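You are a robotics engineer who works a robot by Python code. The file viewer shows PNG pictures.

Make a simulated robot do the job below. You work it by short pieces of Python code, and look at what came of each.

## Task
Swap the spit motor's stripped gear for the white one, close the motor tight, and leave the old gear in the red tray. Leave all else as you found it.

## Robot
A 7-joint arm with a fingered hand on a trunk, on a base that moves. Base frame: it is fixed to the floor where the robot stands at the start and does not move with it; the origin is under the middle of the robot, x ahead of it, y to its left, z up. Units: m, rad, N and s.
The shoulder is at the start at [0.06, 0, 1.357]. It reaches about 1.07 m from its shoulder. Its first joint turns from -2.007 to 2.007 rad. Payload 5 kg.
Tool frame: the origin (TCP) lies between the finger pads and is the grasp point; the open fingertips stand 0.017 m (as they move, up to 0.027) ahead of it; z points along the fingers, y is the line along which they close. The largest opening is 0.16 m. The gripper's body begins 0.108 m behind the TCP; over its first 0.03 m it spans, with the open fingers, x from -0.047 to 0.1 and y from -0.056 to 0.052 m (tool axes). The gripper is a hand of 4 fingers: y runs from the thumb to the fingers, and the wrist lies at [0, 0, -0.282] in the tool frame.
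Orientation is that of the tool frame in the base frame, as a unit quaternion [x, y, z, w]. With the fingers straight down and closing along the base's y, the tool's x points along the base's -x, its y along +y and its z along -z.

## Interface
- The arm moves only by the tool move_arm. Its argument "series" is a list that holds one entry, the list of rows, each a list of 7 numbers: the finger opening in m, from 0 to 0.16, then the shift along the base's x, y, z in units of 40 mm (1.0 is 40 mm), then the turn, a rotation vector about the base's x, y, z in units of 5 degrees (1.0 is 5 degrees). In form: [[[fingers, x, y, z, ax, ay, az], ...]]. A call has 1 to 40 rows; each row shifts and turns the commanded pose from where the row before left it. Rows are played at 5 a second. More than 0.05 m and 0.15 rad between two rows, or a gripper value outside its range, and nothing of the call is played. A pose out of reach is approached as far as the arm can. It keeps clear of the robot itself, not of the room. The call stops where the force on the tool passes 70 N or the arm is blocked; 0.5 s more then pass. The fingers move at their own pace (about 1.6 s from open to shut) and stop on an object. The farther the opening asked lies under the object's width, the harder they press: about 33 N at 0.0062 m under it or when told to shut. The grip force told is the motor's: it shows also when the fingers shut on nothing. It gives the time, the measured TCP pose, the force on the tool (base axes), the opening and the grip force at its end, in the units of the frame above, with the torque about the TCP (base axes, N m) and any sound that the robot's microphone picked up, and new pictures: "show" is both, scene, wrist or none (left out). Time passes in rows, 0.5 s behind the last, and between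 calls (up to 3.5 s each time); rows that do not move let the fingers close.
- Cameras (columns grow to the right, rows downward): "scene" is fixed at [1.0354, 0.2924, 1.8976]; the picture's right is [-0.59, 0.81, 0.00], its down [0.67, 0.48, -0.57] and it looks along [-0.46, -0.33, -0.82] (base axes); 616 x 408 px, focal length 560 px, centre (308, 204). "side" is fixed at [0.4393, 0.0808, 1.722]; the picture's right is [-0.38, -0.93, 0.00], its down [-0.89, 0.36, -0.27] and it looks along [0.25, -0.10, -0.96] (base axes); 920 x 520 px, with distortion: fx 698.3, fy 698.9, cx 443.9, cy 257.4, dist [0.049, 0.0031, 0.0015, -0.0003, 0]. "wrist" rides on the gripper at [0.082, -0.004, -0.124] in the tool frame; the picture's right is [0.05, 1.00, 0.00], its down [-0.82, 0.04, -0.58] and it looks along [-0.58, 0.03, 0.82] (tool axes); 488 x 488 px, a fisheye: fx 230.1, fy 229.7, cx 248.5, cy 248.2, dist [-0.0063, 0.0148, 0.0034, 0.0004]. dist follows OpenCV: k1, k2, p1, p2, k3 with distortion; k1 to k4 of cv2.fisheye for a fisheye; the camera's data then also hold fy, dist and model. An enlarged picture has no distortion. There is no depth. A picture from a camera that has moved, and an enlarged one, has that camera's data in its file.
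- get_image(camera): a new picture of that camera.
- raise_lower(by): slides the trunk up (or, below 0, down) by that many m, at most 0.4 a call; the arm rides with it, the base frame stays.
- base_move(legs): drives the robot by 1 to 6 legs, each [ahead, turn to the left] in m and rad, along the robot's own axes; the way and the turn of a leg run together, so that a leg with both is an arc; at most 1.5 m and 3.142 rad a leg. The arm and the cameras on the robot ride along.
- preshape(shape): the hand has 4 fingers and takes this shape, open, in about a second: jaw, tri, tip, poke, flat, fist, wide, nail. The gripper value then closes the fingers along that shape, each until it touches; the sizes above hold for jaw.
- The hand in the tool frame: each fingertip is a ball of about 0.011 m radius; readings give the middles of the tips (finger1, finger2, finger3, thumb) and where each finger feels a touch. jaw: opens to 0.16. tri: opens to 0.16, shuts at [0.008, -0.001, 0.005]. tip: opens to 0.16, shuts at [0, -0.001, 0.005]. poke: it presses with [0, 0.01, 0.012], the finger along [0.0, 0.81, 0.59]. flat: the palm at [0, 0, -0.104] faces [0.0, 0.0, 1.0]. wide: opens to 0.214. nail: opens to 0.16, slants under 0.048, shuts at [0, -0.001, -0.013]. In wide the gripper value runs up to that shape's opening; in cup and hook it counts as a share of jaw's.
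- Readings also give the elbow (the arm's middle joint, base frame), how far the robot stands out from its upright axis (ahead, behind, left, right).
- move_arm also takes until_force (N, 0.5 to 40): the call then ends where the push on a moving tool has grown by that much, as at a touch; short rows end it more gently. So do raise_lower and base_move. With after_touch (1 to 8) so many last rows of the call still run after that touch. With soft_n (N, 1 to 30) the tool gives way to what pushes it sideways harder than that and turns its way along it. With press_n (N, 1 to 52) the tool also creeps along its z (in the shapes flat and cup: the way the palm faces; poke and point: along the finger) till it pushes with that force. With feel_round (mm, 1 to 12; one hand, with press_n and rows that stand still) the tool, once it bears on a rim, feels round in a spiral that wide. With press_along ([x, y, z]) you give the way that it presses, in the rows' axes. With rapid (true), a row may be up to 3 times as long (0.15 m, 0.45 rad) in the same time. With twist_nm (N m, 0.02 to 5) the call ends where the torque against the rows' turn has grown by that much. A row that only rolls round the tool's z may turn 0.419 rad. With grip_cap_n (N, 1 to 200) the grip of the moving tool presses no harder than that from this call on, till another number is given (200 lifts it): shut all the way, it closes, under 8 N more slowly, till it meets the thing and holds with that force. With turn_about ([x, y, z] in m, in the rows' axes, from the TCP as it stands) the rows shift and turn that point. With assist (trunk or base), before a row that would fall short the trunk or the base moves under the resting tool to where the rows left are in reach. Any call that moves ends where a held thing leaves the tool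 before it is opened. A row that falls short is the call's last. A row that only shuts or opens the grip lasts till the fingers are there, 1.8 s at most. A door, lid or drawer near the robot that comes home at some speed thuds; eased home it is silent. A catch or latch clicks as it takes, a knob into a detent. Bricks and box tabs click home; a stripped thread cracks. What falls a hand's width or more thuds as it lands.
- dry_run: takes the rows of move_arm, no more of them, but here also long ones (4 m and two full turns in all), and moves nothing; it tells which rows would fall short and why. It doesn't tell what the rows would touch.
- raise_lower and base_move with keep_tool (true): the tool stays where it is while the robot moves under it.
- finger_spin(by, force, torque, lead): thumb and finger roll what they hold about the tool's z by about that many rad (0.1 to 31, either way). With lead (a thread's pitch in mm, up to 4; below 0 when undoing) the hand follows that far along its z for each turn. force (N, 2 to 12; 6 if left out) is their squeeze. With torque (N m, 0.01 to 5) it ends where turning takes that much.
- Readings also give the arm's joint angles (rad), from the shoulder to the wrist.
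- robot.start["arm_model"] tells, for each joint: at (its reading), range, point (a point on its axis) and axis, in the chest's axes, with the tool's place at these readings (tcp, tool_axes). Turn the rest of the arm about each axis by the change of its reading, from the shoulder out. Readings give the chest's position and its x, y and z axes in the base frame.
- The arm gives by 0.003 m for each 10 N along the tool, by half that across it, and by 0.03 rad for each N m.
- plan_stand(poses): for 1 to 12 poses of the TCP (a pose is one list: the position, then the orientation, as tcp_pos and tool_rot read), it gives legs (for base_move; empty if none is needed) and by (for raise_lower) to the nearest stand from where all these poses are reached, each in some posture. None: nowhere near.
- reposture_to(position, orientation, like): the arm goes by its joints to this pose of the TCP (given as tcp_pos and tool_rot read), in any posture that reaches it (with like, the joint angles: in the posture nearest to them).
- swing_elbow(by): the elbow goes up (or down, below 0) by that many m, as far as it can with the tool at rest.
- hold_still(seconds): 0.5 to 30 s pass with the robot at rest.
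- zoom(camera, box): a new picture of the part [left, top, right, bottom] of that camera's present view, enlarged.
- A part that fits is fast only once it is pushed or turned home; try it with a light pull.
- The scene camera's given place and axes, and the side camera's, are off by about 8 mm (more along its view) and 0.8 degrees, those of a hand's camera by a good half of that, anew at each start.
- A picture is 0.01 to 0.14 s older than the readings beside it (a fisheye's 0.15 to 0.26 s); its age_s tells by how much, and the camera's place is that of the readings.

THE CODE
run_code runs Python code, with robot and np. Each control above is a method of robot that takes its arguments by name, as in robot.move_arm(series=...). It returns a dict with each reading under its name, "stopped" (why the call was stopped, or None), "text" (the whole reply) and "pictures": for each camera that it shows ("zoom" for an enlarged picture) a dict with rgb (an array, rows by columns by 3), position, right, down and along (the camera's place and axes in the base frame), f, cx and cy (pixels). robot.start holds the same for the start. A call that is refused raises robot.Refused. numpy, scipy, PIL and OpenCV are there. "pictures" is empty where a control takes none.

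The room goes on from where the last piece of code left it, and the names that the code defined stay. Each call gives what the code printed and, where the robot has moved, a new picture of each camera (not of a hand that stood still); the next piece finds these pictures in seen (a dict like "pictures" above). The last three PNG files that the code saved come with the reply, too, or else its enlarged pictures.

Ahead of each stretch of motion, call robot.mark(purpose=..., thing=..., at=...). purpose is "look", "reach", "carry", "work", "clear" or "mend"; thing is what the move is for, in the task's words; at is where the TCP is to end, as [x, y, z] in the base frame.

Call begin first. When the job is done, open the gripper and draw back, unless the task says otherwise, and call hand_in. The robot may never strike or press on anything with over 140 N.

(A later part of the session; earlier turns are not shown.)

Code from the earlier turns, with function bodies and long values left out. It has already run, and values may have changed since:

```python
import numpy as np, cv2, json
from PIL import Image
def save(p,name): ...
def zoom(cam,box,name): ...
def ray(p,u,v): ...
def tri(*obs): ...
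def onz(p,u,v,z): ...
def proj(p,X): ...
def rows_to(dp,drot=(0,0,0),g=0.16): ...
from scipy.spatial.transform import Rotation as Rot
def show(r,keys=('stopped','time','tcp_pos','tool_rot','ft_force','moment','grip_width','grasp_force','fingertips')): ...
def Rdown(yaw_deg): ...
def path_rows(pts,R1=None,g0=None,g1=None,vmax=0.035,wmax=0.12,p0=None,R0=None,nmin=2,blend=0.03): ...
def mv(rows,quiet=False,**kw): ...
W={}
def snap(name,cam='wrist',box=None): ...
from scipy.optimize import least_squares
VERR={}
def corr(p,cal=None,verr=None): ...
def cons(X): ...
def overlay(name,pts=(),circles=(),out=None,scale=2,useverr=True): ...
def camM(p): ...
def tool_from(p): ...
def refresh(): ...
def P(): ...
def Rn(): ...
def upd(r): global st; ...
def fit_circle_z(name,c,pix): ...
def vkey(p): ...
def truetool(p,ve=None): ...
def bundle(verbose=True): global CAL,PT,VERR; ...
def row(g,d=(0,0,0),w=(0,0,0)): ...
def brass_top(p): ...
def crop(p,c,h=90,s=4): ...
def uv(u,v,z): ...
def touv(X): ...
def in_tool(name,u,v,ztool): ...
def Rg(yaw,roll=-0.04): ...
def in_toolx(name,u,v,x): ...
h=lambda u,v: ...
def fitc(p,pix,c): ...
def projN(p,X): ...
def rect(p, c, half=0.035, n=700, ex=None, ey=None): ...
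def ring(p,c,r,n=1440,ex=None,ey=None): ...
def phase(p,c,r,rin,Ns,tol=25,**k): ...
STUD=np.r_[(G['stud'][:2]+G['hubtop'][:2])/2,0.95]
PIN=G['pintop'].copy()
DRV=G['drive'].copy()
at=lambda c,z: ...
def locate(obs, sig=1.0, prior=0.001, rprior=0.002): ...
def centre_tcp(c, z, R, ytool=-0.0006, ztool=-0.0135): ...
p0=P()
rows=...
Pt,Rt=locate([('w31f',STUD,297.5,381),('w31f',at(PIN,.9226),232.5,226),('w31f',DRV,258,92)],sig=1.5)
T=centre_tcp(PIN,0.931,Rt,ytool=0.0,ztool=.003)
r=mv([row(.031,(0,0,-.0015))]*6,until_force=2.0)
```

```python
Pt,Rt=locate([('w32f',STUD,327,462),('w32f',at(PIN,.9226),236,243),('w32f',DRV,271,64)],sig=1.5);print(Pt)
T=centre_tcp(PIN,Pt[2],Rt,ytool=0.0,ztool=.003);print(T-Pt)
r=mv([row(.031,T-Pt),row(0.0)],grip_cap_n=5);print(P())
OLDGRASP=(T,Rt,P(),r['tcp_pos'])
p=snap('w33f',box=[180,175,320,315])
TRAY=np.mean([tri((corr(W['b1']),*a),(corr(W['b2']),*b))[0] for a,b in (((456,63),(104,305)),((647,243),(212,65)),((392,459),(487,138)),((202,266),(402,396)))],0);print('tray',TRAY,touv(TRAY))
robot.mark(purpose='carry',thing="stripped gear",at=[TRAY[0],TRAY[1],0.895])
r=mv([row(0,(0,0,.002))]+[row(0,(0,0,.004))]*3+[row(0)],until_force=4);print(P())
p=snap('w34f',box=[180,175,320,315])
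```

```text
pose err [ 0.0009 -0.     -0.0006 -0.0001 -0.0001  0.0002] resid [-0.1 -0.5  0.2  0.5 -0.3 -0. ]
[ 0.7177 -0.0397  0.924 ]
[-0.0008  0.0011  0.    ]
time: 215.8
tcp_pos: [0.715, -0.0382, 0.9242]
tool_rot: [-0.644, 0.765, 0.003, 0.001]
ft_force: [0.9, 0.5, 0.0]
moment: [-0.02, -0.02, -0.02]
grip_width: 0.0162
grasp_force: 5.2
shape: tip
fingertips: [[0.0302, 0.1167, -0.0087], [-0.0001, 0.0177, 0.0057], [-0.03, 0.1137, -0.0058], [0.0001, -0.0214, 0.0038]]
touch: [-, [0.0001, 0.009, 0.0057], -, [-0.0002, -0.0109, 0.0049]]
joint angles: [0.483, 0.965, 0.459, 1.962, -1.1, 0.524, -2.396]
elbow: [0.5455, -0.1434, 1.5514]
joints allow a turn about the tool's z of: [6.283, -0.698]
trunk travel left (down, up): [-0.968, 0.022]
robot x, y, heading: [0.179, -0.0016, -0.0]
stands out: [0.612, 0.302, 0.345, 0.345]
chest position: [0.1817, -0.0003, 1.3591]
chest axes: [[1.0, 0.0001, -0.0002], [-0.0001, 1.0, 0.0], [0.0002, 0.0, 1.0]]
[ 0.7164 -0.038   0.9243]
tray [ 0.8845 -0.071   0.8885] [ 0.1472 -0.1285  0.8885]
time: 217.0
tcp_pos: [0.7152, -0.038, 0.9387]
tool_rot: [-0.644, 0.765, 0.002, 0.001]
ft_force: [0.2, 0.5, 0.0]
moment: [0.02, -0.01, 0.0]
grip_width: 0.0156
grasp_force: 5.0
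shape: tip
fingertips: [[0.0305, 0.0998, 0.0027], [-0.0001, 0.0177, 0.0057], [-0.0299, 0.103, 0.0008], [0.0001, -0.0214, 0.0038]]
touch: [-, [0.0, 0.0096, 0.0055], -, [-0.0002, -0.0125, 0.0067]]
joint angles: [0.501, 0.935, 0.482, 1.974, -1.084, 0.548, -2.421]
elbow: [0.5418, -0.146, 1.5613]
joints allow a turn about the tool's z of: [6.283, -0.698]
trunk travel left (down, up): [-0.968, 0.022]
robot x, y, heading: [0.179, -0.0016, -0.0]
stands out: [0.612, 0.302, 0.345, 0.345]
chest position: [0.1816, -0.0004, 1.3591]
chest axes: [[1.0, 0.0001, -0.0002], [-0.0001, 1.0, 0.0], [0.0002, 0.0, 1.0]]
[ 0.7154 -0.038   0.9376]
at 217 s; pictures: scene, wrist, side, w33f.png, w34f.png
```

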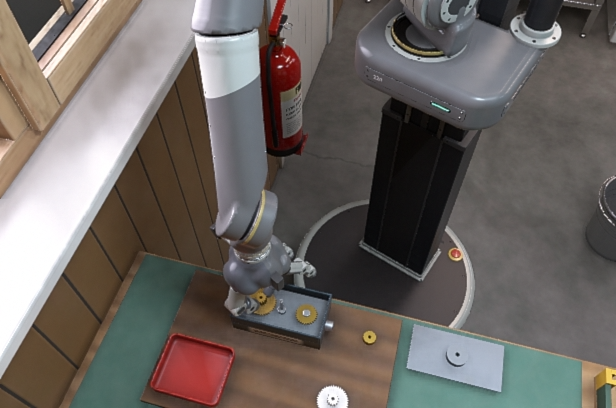

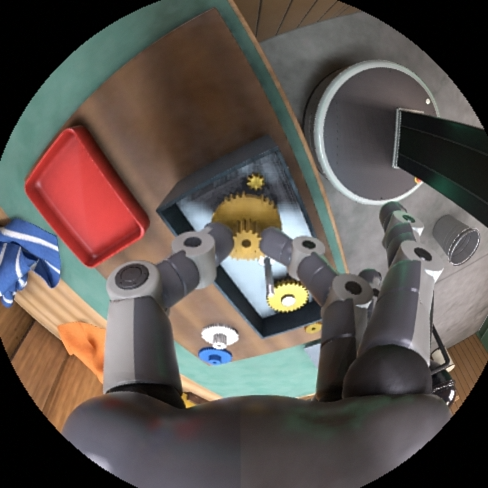

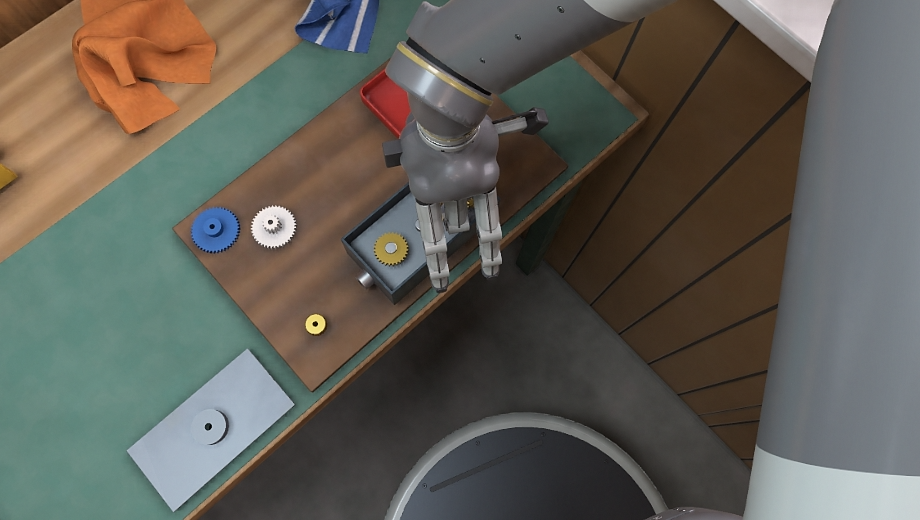

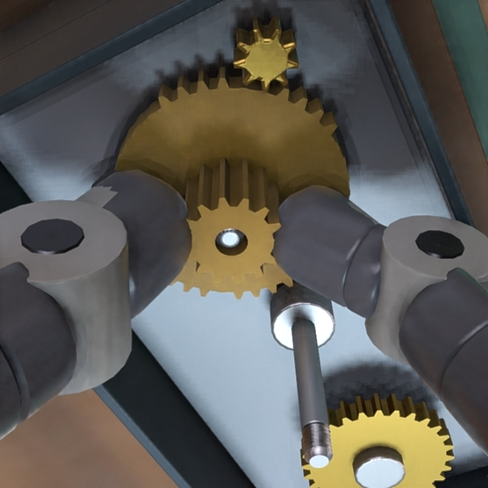

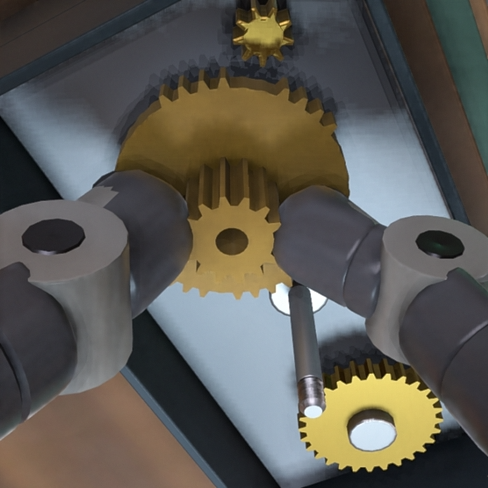

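```python
TP=uv(0.147,-0.122,0.868)
p0=P()
rows=[row(0,(0,0,.004)),row(0,(0,0,.007))]
p1=p0+[0,0,.011]
rows+=path_rows([p1+[0,0,.04],np.r_[TP[:2],0.985],np.r_[TP[:2],0.905]],Rg(38,0.0),g1=0.0,vmax=0.028,p0=p1,blend=0.035)
print(robot.dry_run(series=[rows])['text'])
r=mv(rows,quiet=True);print(P(),r['ft_force'],r.get('touch'),r['stopped'])
r=mv([row(0,(0,0,-.004))]*2+[row(0,(0,0,-.0012))]*9,until_force=1.5);print(P())
p=snap('w35f',box=[150,150,350,350])
```

```text
every row is in reach
fingertips at the last pose, as now bent (base frame): [[0.796, -0.005, 0.904], [0.87, -0.051, 0.901], [0.842, 0.034, 0.905], [0.894, -0.082, 0.903]]
[ 0.8819 -0.0645  0.9065] [-0.1, -0.6, -0.3] [None, [0.0006, 0.0107, 0.0066], None, [-0.0002, -0.0097, 0.0048]] None
time: 222.9
tcp_pos: [0.8814, -0.0662, 0.8944]
tool_rot: [-0.325, 0.946, -0.001, 0.0]
ft_force: [0.1, -0.1, 0.5]
moment: [0.0, 0.01, 0.0]
grip_width: 0.0156
grasp_force: 5.4
shape: tip
fingertips: [[0.0305, 0.0998, 0.0027], [-0.0001, 0.0177, 0.0057], [-0.0295, 0.0996, 0.0019], [0.0, -0.0204, 0.0037]]
touch: [-, [0.0008, 0.0093, 0.0066], -, [0.0002, -0.0123, 0.0051]]
joint angles: [0.368, 1.248, 0.429, 1.297, -0.857, 0.85, -2.18]
elbow: [0.5951, -0.1233, 1.4463]
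joints allow a turn about the tool's z of: [6.283, -0.873]
trunk travel left (down, up): [-0.968, 0.022]
robot x, y, heading: [0.179, -0.0016, -0.0]
stands out: [0.762, 0.302, 0.345, 0.345]
chest position: [0.1814, -0.0004, 1.3591]
chest axes: [[1.0, 0.0, 0.0], [0.0, 1.0, 0.0], [0.0, 0.0, 1.0]]
stopped in row 8: the force on the tool changed by as much as was asked; the commanded pose now lies on the row's line, as far along as the tool got
[ 0.882  -0.0661  0.8942]
at 223 s; pictures: scene, wrist, side, w35f.png
```

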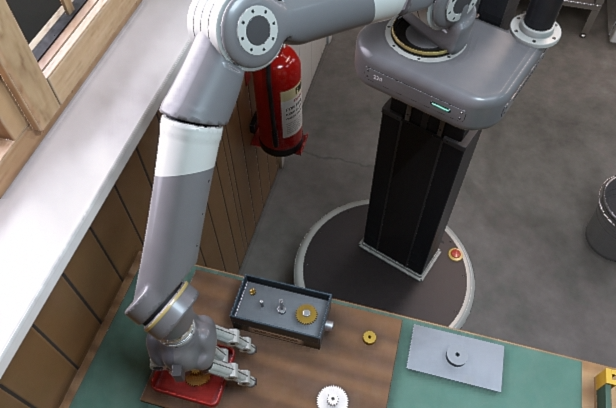

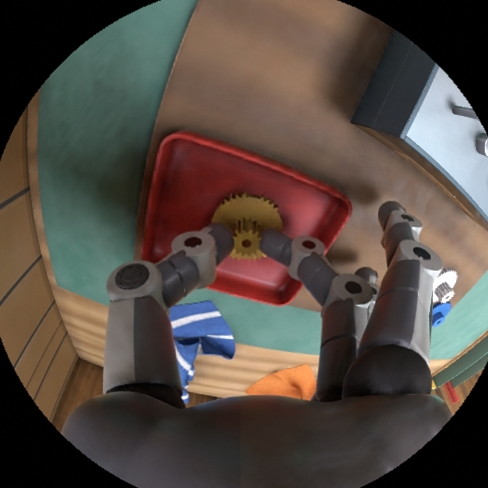

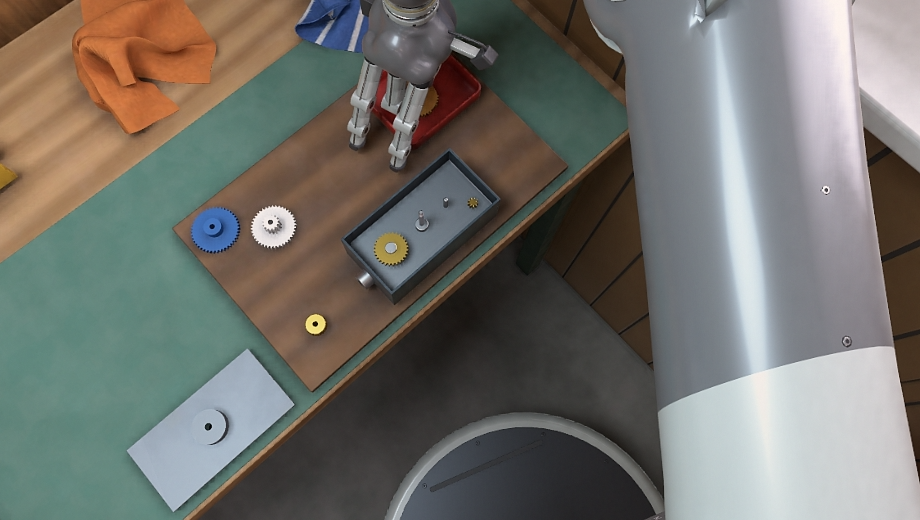

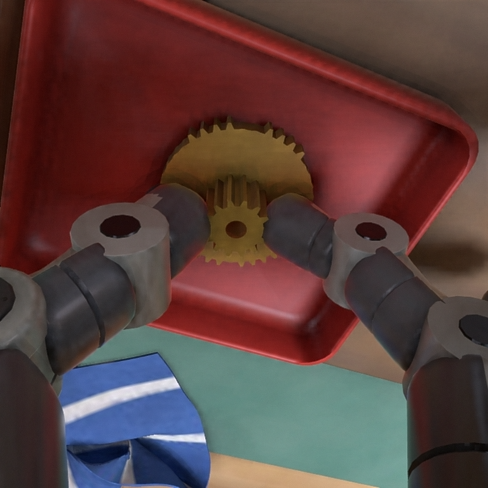

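```python
snap('e_sd','side',box=[410,175,490,237]);snap('e_sc','scene',box=[240,280,300,322])
robot.mark(purpose='clear',thing="stripped gear",at=list(P()+[0,0,.04]))
r=mv([row(.032)],quiet=True);print(r['grip_width'],r['ft_force'])
WG=PT['gear'].copy();print(WG,onz(corr(W['w30g']),251.5,312,WG[2]))
robot.mark(purpose='reach',thing="white gear",at=[WG[0],WG[1],0.89])
p0=P()
rows=path_rows([[p0[0],p0[1],0.965],[WG[0],WG[1],0.965],[WG[0],WG[1],0.918]],Rg(72.8,0.0),g0=0.032,g1=0.032,vmax=0.035,blend=0.045)
print(robot.dry_run(series=[rows])['text'])
```

```text
0.0317 [0.4, 0.2, -0.6]
[0.7828 0.1711 0.8883] [0.7845 0.1719 0.8883]
every row is in reach
fingertips at the last pose, as now bent (base frame): [[0.655, 0.18, 0.932], [0.757, 0.179, 0.912], [0.672, 0.237, 0.932], [0.81, 0.163, 0.914]]
at 224 s; pictures: scene, wrist, side, e_sd.png, e_sc.png
```

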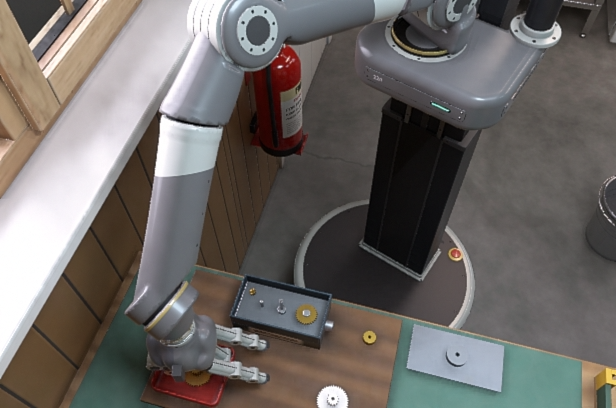

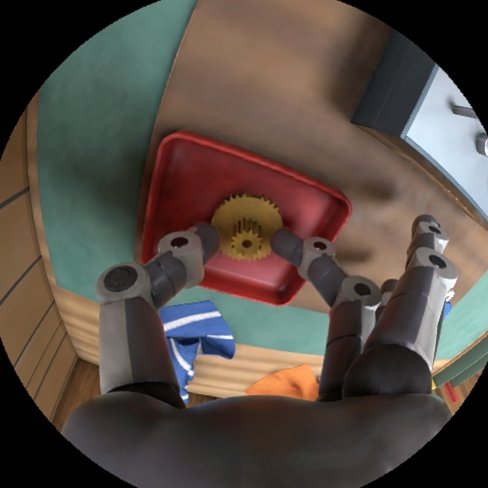

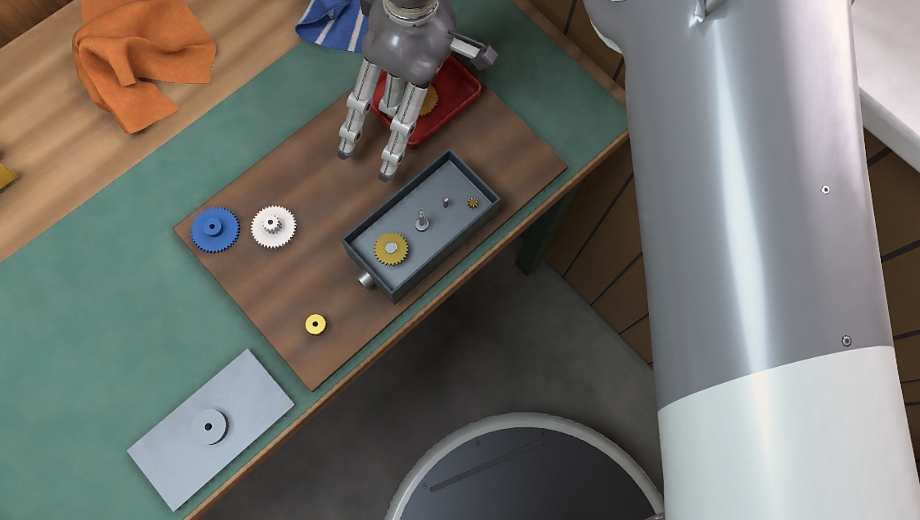

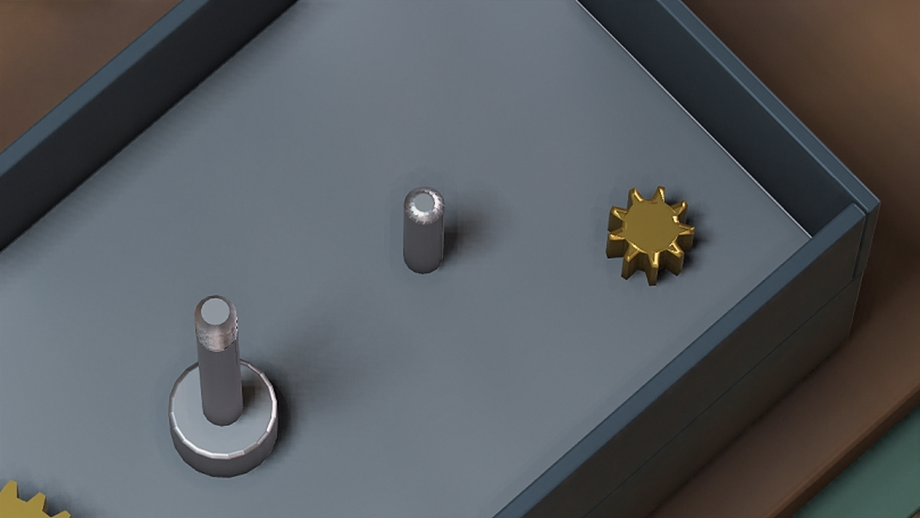

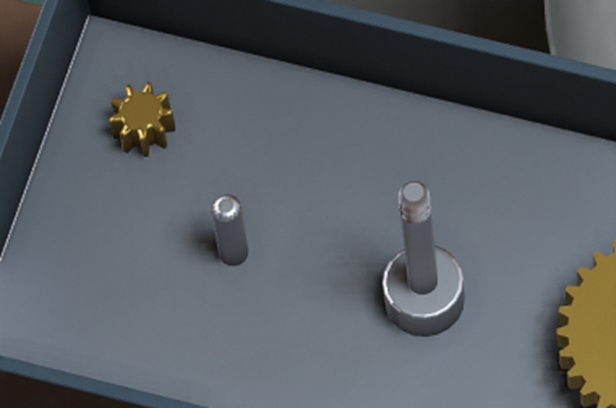

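```python
r=mv(rows);print(P())
p=snap('w36f',box=[180,160,320,300])
```

```text
time: 227.8
tcp_pos: [0.7825, 0.1717, 0.9177]
tool_rot: [-0.593, 0.805, -0.001, -0.001]
ft_force: [-0.2, 0.6, 0.4]
moment: [0.04, 0.02, 0.01]
grip_width: 0.0317
grasp_force: 0.0
shape: tip
fingertips: [[0.0308, 0.1241, -0.0154], [0.0002, 0.0268, 0.0052], [-0.0305, 0.1247, -0.0149], [0.0001, -0.0285, 0.0039]]
joint angles: [0.059, 1.096, 0.489, 1.639, -0.991, 0.719, -2.143]
elbow: [0.6009, -0.0036, 1.5012]
joints allow a turn about the tool's z of: [6.283, -0.873]
trunk travel left (down, up): [-0.968, 0.022]
robot x, y, heading: [0.179, -0.0016, -0.0]
stands out: [0.685, 0.302, 0.345, 0.345]
chest position: [0.1816, -0.0003, 1.3591]
chest axes: [[1.0, 0.0001, -0.0001], [-0.0001, 1.0, -0.0001], [0.0001, 0.0001, 1.0]]
[0.7836 0.1738 0.9172]
at 228 s; pictures: scene, wrist, side, w36f.png
```

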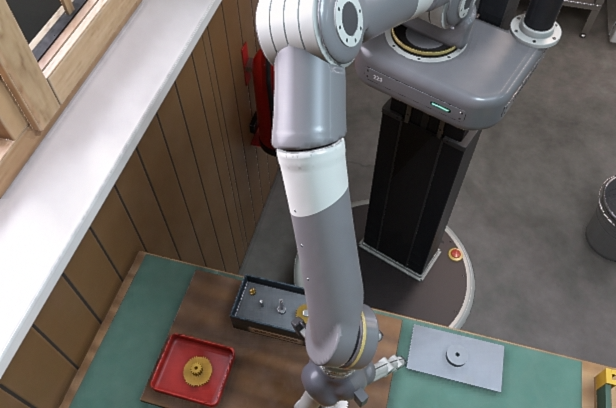

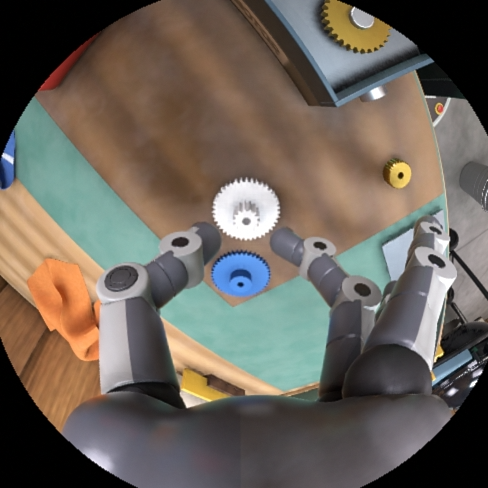

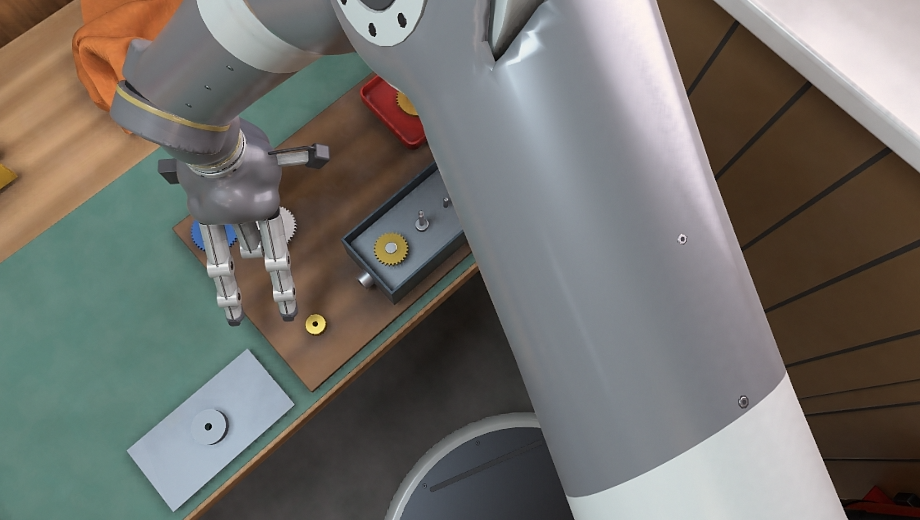

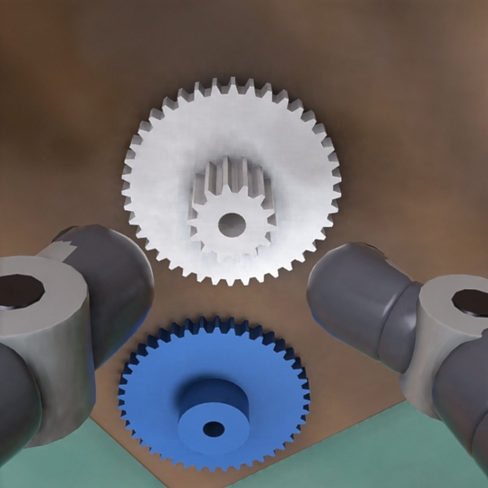

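```python
Pt,Rt=locate([('w36f',WG,232,225)],sig=1.0);print(Pt)
T=centre_tcp(WG,0.896,Rt,ytool=0.0,ztool=.003);print(T-Pt)
r=mv(path_rows([P()+T-Pt],None,g1=0.032,vmax=0.012),quiet=True);print(P(),r['ft_force'],r.get('touch'))
r=mv([row(.032,(0,0,-.0015))]*6,until_force=2.0);print(P())
p=snap('w37f',box=[180,175,320,315])
```

```text
pose err [-0.0003 -0.0008 -0.0004 -0.0001  0.     -0.    ] resid [ 0.  -0.2]
[0.7833 0.1731 0.9168]
[-0.0005 -0.002  -0.0208]
[0.7835 0.1711 0.8969] [-0.3, 0.3, -0.3] None
time: 230.7
tcp_pos: [0.7814, 0.1686, 0.8888]
tool_rot: [-0.593, 0.805, 0.0, 0.0]
ft_force: [0.7, 0.5, -0.2]
moment: [0.03, 0.02, 0.0]
grip_width: 0.0327
grasp_force: 0.0
shape: tip
fingertips: [[0.0308, 0.1241, -0.0154], [0.0002, 0.0268, 0.0052], [-0.0305, 0.1247, -0.0149], [0.0001, -0.0285, 0.0039]]
touch: [-, [-0.0013, 0.0252, 0.0182], -, -]
joint angles: [0.045, 1.152, 0.463, 1.611, -1.005, 0.682, -2.122]
elbow: [0.6078, 0.0026, 1.484]
joints allow a turn about the tool's z of: [6.283, -0.873]
trunk travel left (down, up): [-0.968, 0.022]
robot x, y, heading: [0.179, -0.0016, -0.0]
stands out: [0.684, 0.302, 0.345, 0.345]
chest position: [0.1815, -0.0002, 1.3591]
chest axes: [[1.0, 0.0, -0.0001], [0.0, 1.0, -0.0001], [0.0001, 0.0001, 1.0]]
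stopped in row 6: the force on the tool changed by as much as was asked; the commanded pose now lies on the row's line, as far along as the tool got
[0.7838 0.17   0.8891]
at 231 s; pictures: scene, wrist, side, w37f.png
```

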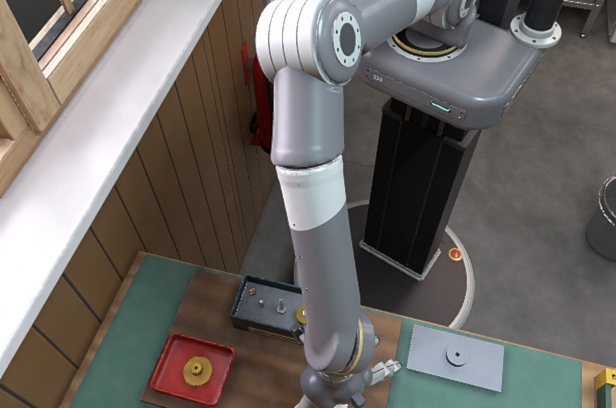

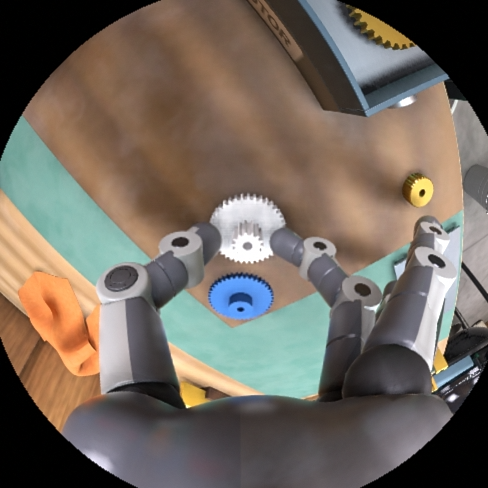

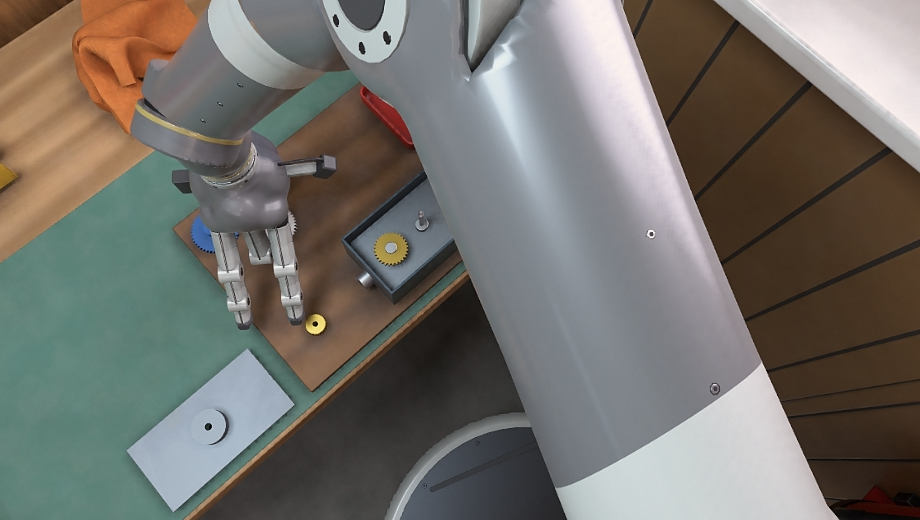

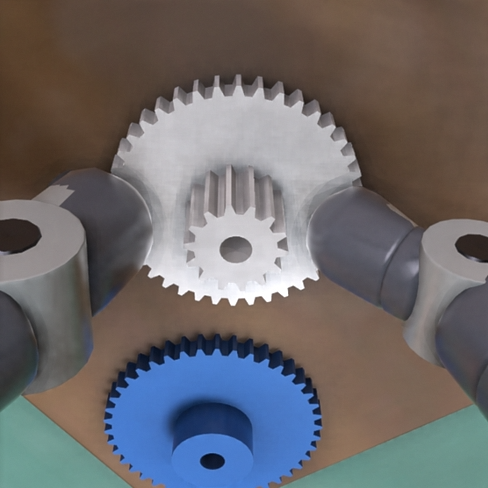

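```python
Pt,Rt=locate([('w37f',WG,236.5,249)],sig=1.0);print(Pt)
T=centre_tcp(WG,Pt[2]+.0005,Rt,ytool=0.0,ztool=.003);print(T-Pt)
r=mv([row(.032,T-Pt),row(0.0)],grip_cap_n=6);print(P())
p=snap('w38f',box=[180,175,320,315])
```

```text
pose err [-0.0004 -0.0006 -0.0005 -0.     -0.      0.    ] resid [ 0.  -0.2]
[0.7834 0.1694 0.8886]
[-0.0006  0.0017  0.0005]
time: 232.4
tcp_pos: [0.7814, 0.1717, 0.8894]
tool_rot: [-0.593, 0.805, -0.001, -0.001]
ft_force: [-1.0, -0.4, 0.4]
moment: [0.02, 0.0, 0.0]
grip_width: 0.0151
grasp_force: 5.8
shape: tip
fingertips: [[0.0299, 0.1123, -0.0053], [0.0002, 0.0175, 0.006], [-0.03, 0.113, -0.0056], [0.0002, -0.0217, 0.0036]]
touch: [-, [0.0004, 0.0089, 0.006], -, [-0.0003, -0.0109, 0.0045]]
joint angles: [0.042, 1.15, 0.463, 1.613, -1.005, 0.681, -2.117]
elbow: [0.6084, 0.0038, 1.4847]
joints allow a turn about the tool's z of: [6.283, -0.873]
trunk travel left (down, up): [-0.968, 0.022]
robot x, y, heading: [0.179, -0.0016, -0.0]
stands out: [0.678, 0.302, 0.345, 0.345]
chest position: [0.1815, -0.0002, 1.3591]
chest axes: [[1.0, 0.0, -0.0001], [0.0, 1.0, -0.0001], [0.0001, 0.0001, 1.0]]
[0.7822 0.1717 0.8893]
at 232 s; pictures: scene, wrist, side, w38f.png
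```

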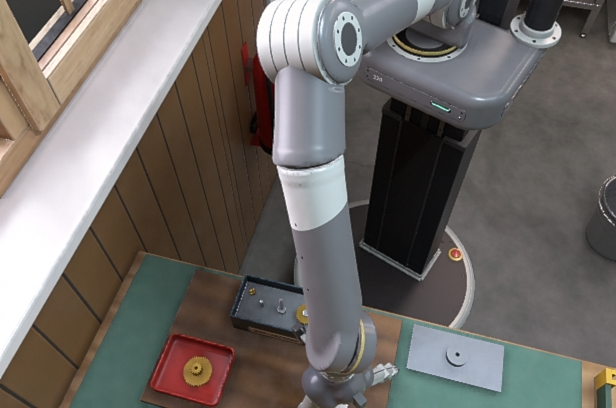

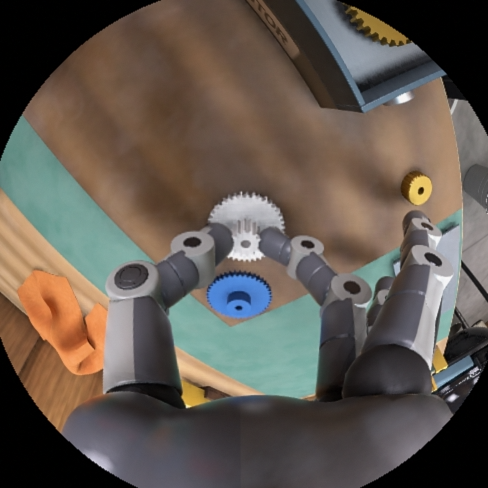

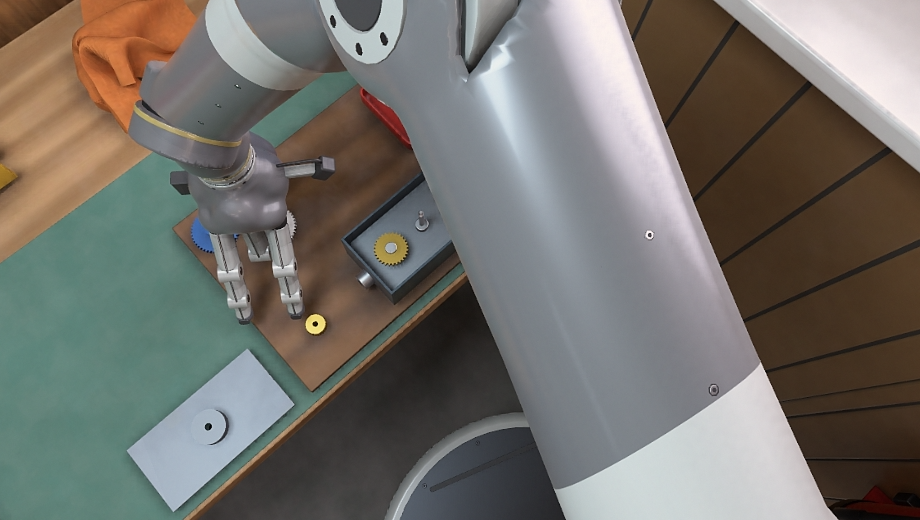

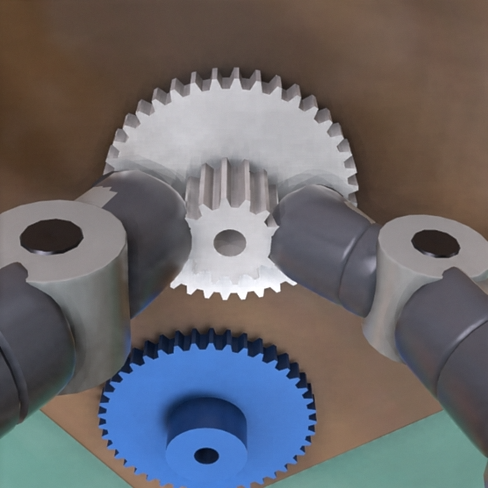

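```python
robot.mark(purpose='carry',thing="white gear",at=[PIN[0],PIN[1],0.924])
p0=P()
rows=path_rows([[p0[0],p0[1],0.985],[PIN[0]+.02,PIN[1]+.04,1.0],[PIN[0],PIN[1],0.995],[PIN[0],PIN[1],0.952]],Rg(80,0.0),g1=0.0,vmax=0.03,blend=0.04)
print(robot.dry_run(series=[rows])['text'])
r=mv(rows+[row(0)]);print(P())
p=snap('w39f',box=[180,160,320,300])
p=snap('sc39','scene',box=[235,275,315,331])
```

```text
every row is in reach
fingertips at the last pose, as now bent (base frame): [[0.6, -0.049, 0.958], [0.699, -0.036, 0.947], [0.609, 0.01, 0.959], [0.736, -0.043, 0.949]]
time: 236.3
tcp_pos: [0.7152, -0.0375, 0.9521]
tool_rot: [-0.644, 0.765, 0.0, 0.0]
ft_force: [0.1, 0.5, -0.7]
moment: [0.01, 0.01, -0.01]
grip_width: 0.015
grasp_force: 6.4
shape: tip
fingertips: [[0.03, 0.0955, 0.0035], [0.0002, 0.0175, 0.006], [-0.0296, 0.0941, 0.0045], [0.0002, -0.0217, 0.0036]]
touch: [-, [-0.0003, 0.0091, 0.0055], -, [-0.0001, -0.0108, 0.0057]]
joint angles: [0.489, 0.901, 0.471, 1.983, -1.023, 0.555, -2.471]
elbow: [0.5363, -0.1387, 1.5693]
joints allow a turn about the tool's z of: [6.283, -0.698]
trunk travel left (down, up): [-0.968, 0.022]
robot x, y, heading: [0.179, -0.0016, -0.0]
stands out: [0.613, 0.302, 0.345, 0.345]
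chest position: [0.1815, -0.0005, 1.3591]
chest axes: [[1.0, 0.0, -0.0001], [0.0, 1.0, 0.0001], [0.0001, -0.0001, 1.0]]
[ 0.7173 -0.0373  0.9519]
at 236 s; pictures: scene, wrist, side, w39f.png, sc39.png
```

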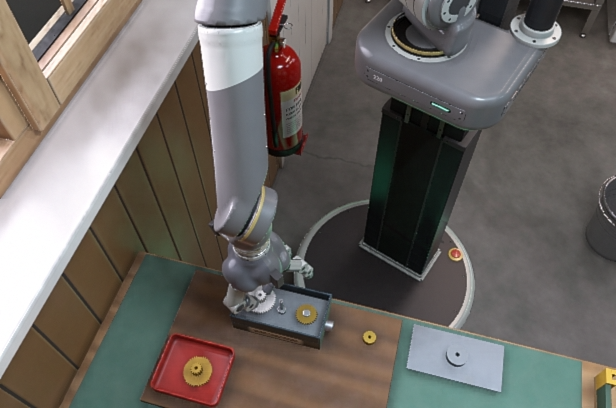

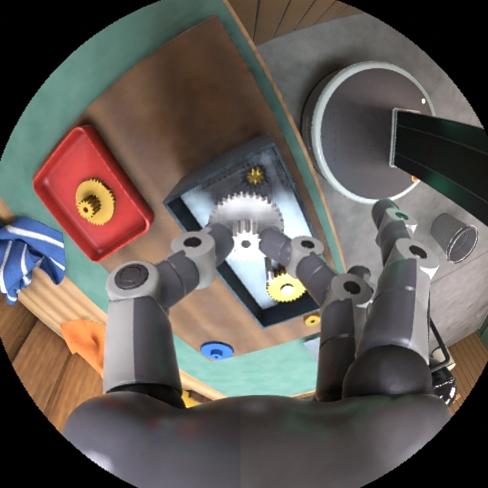

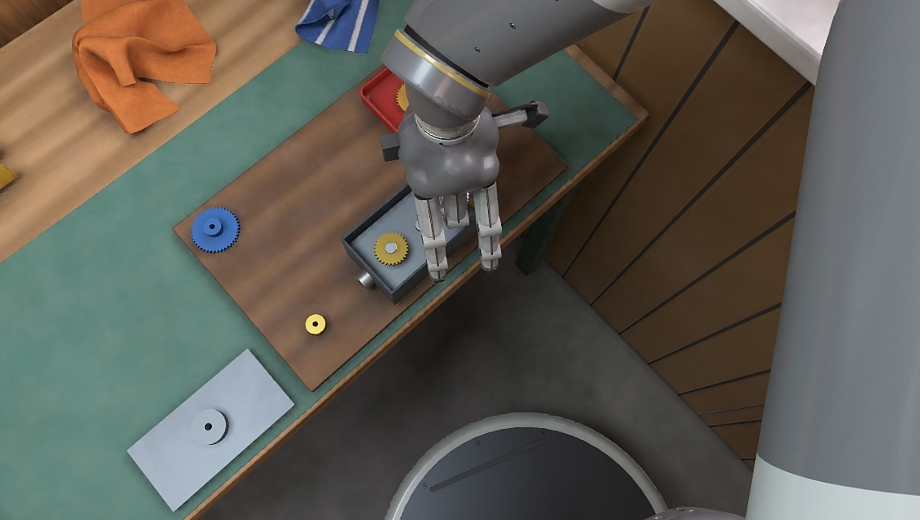

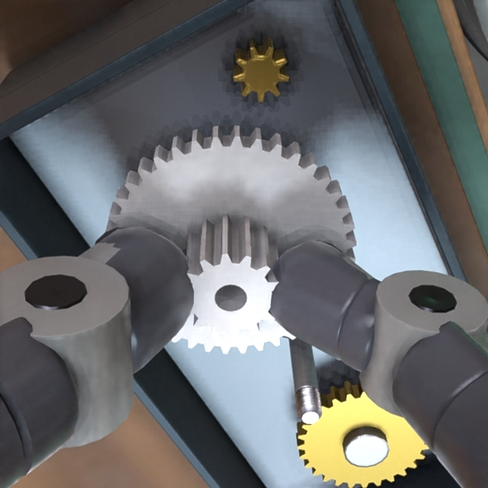

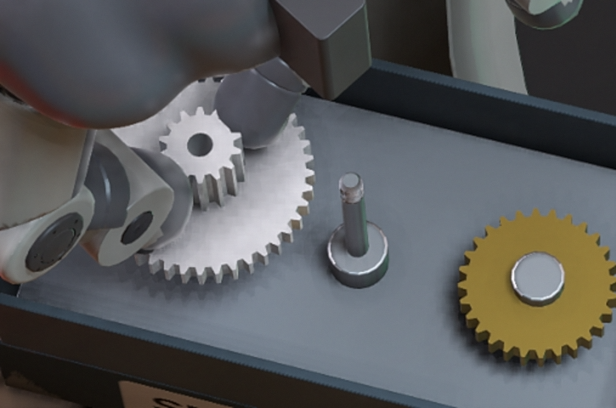

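```python
def locate(obs,sig=1.0,prior=1e-3,rprior=.002):
    p0=W[obs[0][0]]
    def f(d):
        r=[]
        for k,X,u,v in obs: r+=list((proj(corr(W[k],None,{vkey(W[k]):d}),X)-[u,v])/sig)
        return np.r_[r,d[:3]/prior,d[3:]/rprior]
    s=least_squares(f,np.zeros(6),x_scale=1e-3);d=s.x;VERR[vkey(p0)]=d
    print('pose err',d,'resid',np.round(s.fun[:-6],1))
    return p0['tcp']+d[:3],Rot.from_rotvec(d[3:])*p0['rot']
esd,esc=corr(W['e_sd']),corr(W['e_sc'])
for n,o in dict(pin=[(esd,423.5,202.5),(esc,226,204.5)],stud=[(esd,215.5,310),(esc,413.5,191)],drv=[(esd,651,225),(esc,141,108)]).items(): print(n,*tri(*o))
print('stud in scene now',proj(corr(W['sc39']),STUD))
Pt,Rt=locate([('w39f',STUD,311,418),('w39f',DRV,260,75)],sig=1.0);print(Pt)
H,e=tri((corr(W['w39f']),231,298),(corr(W['sc39']),200,145));print('hole top',H,e,H-PIN)
def gear_pts(N,R,Rr,half_tip,half_root):
    # outline samples of a toothed top face: points and outward normals (2D)
    P_,N_=[],[]
    for k in range(N):
        a=2*np.pi*k/N;er=np.array([np.cos(a),np.sin(a)]);et=np.array([-er[1],er[0]])
        P_.append(R*er);N_.append(er)
        for s in(-1,1):
            P_.append((R+Rr)/2*er+s*(half_tip+half_root)/2*et);n=s*et*(R-Rr)+er*(half_root-half_tip);N_.append(n/np.linalg.norm(n))
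        b=a+np.pi/N;eb=np.array([np.cos(b),np.sin(b)]);P_.append(Rr*eb);N_.append(eb)
    return np.array(P_),np.array(N_)
from scipy.ndimage import map_coordinates,gaussian_filter
from scipy.optimize import minimize
def gear_world(x,pts,dz):
    R=Rot.from_rotvec([x[3],x[4],0])*Rot.from_rotvec([0,0,x[5]]);return x[:3]+R.apply(np.c_[pts,np.full(len(pts),dz)])
def gear_score(x,views,rings,eps=.00035):
    s=0
    for p,g in views:
        for pts,nrm,dz,ph in rings:
            y=x.copy();y[5]+=ph
            a=projN(p,gear_world(y,pts-eps*nrm,dz));b=projN(p,gear_world(y,pts+eps*nrm,dz))
            d=map_coordinates(g,[a[:,1],a[:,0]],order=1,mode='nearest')-map_coordinates(g,[b[:,1],b[:,0]],order=1,mode='nearest')
            s+=np.tanh(d/30).sum()
    return s
def gray(p,mode):
    im=p['rgb'].astype(float);g=im.mean(2) if mode=='white' else im[...,2]*1.5-im[...,0]
    return gaussian_filter(g,0.7)
def draw_gear(name,x,rings,out,scale=2):
    p=corr(W[name]);im=cv2.resize(p['rgb'],None,fx=scale,fy=scale,interpolation=cv2.INTER_CUBIC)
    for pts,nrm,dz,ph in rings:
        y=x.copy();y[5]+=ph
        for q in projN(p,gear_world(y,pts,dz)): cv2.circle(im,tuple(int(round(a)) for a in (q+.5)*scale-.5),2,(255,0,0),-1)
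    Image.fromarray(im).save(out)
WH=gear_pts(40,.0284,.0262,.0005,.0014);PN=gear_pts(14,.0109,.0085,.0005,.0013)
def fit_gear(names,x0,rings,mode,N):
    views=[(corr(W[k]),gray(W[k],mode)) for k in names];sc_=np.array([1e-3]*3+[.02,.02,.02]);best=None
    for ph in np.arange(0,1,.25)*2*np.pi/N:
        x=np.array(x0,float);x[5]+=ph-np.pi/N
        s=minimize(lambda d:-gear_score(x+d*sc_,views,rings),np.zeros(6),method='Nelder-Mead',options=dict(initial_simplex=np.vstack([np.zeros(6),0.6*np.eye(6)]),xatol=.01,fatol=.01,maxfev=1500))
        if best is None or s.fun<best[0]: best=(s.fun,x+s.x*sc_)
    return best
# wheel alone first; its top face lies 16.5 mm under the bore's top
f,x=fit_gear(['w39f','sc39'],np.r_[H-[0,0,.0165],0,0,np.radians(0.6)],[WH+(0,0)],'white',40)
print(f,x,np.degrees(x[3:]),np.degrees(x[5])%9)
ax=(H-x[:3])/np.linalg.norm(H-x[:3]);print('axis from centres',ax,np.linalg.norm(H-x[:3]))
print('pinion',phase(corr(W['sc39']),H,.0099,.007,[14]),phase(corr(W['w39f']),H,.0099,.007,[14]))
draw_gear('w39f',x,[WH+(0,0)],'o1.png');draw_gear('sc39',x,[WH+(0,0)],'o2.png')
```

```text
pin [ 0.7168 -0.0385  0.9219] [np.float64(8.120276071309935e-05), np.float64(8.120276071318355e-05)]
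stud [ 0.7031 -0.001   0.9501] [np.float64(2.7517073223044664e-05), np.float64(2.751707322307619e-05)]
drv [ 0.7055 -0.0703  0.9084] [np.float64(1.032803386982225e-05), np.float64(1.0328033869777893e-05)]
stud in scene now [350.6903 179.7725]
pose err [-0.0003 -0.0012 -0.0005 -0.0002  0.0017 -0.0027] resid [-2.3  0.2  2.3 -0.5]
[ 0.717  -0.0386  0.9514]
hole top [ 0.7175 -0.0384  0.9506] [np.float64(0.000280757884366989), np.float64(0.00028075788436697513)] [0.0006 0.0002 0.0292]
-154.9099360796011 [ 0.7175 -0.0385  0.9335  0.0168  0.0034 -0.0126] [ 0.9604  0.1937 -0.7212] 8.278803873543001
axis from centres [-0.0011  0.0084  1.    ] 0.017123605693738
pinion (14, 12.64, np.float64(0.079)) (14, 11.27, np.float64(0.034))
at 236 s; pictures: o1.png, o2.png
```

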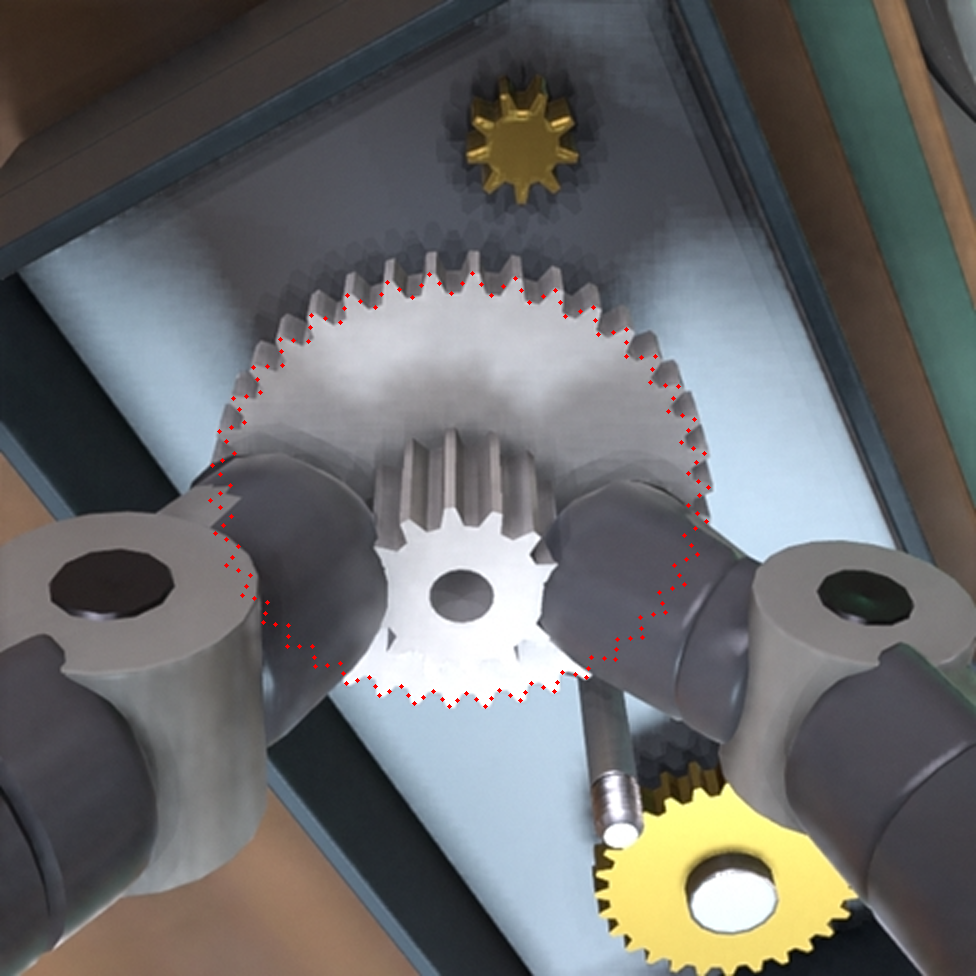

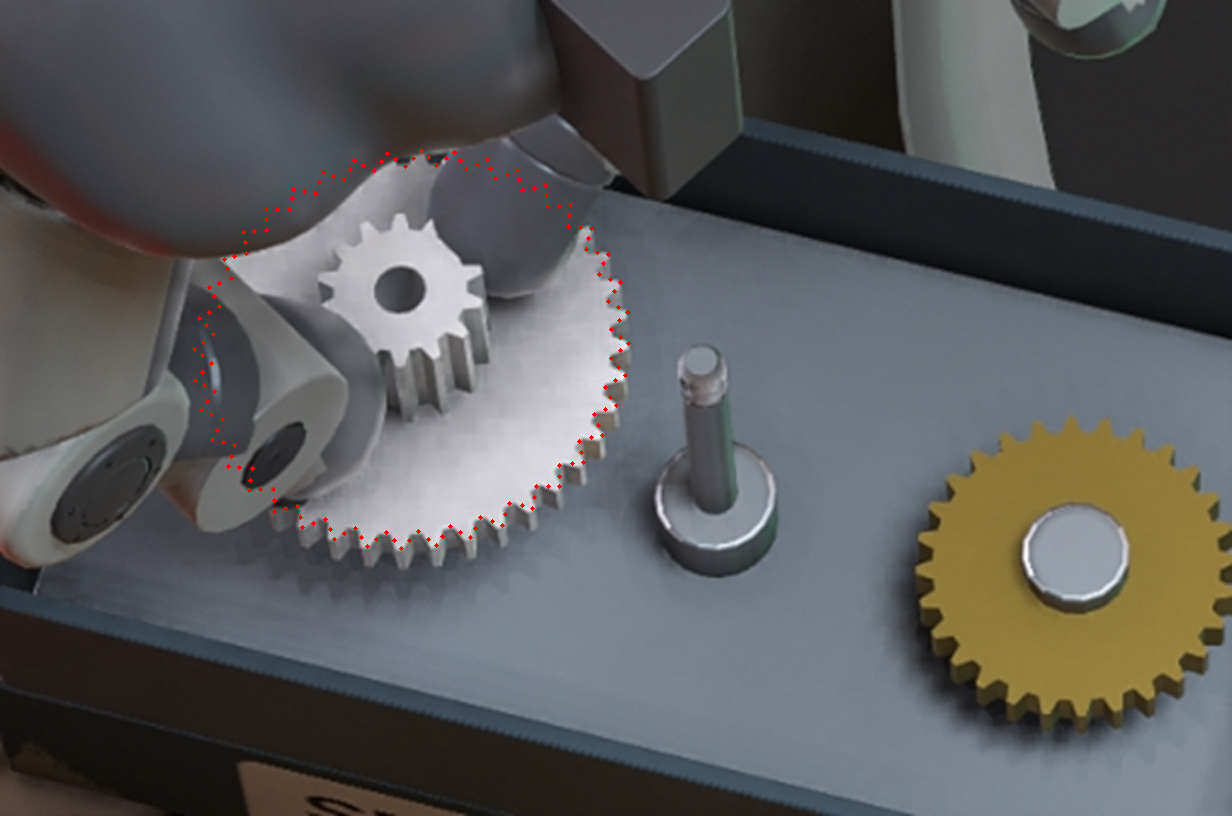

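```python
robot.mark(purpose='work',thing="white gear",at=[PIN[0],PIN[1],0.9234])
rows=[row(0,(-.0006,0,-.003),(0,0,np.radians(1.3)))]+[row(0,(0,0,-.002))]*14
r=mv(rows,until_force=3);print(P())
p=snap('w40f',box=[180,175,320,315])
p=snap('sc40','scene',box=[235,275,315,331])
```

```text
time: 240.1
tcp_pos: [0.7159, -0.0384, 0.9238]
tool_rot: [-0.651, 0.759, 0.001, 0.0]
ft_force: [-0.3, 0.9, 0.4]
moment: [-0.03, 0.04, 0.01]
grip_width: 0.0151
grasp_force: 5.6
shape: tip
fingertips: [[0.03, 0.0955, 0.0035], [0.0002, 0.0175, 0.006], [-0.0296, 0.0941, 0.0045], [-0.0003, -0.0201, 0.0037]]
touch: [-, [-0.0002, 0.0081, 0.006], -, [0.0011, -0.011, 0.0059]]
joint angles: [0.456, 0.958, 0.429, 1.957, -1.056, 0.508, -2.436]
elbow: [0.5509, -0.1349, 1.5524]
joints allow a turn about the tool's z of: [6.283, -0.698]
trunk travel left (down, up): [-0.968, 0.022]
robot x, y, heading: [0.179, -0.0016, -0.0]
stands out: [0.613, 0.302, 0.345, 0.345]
chest position: [0.1814, -0.0003, 1.3591]
chest axes: [[1.0, 0.0001, 0.0], [-0.0001, 1.0, -0.0001], [0.0, 0.0001, 1.0]]
stopped in row 15: the force on the tool changed by as much as was asked; the commanded pose now lies on the row's line, as far along as the tool got
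[ 0.7166 -0.0379  0.9231]
at 240 s; pictures: scene, wrist, side, w40f.png, sc40.png
```

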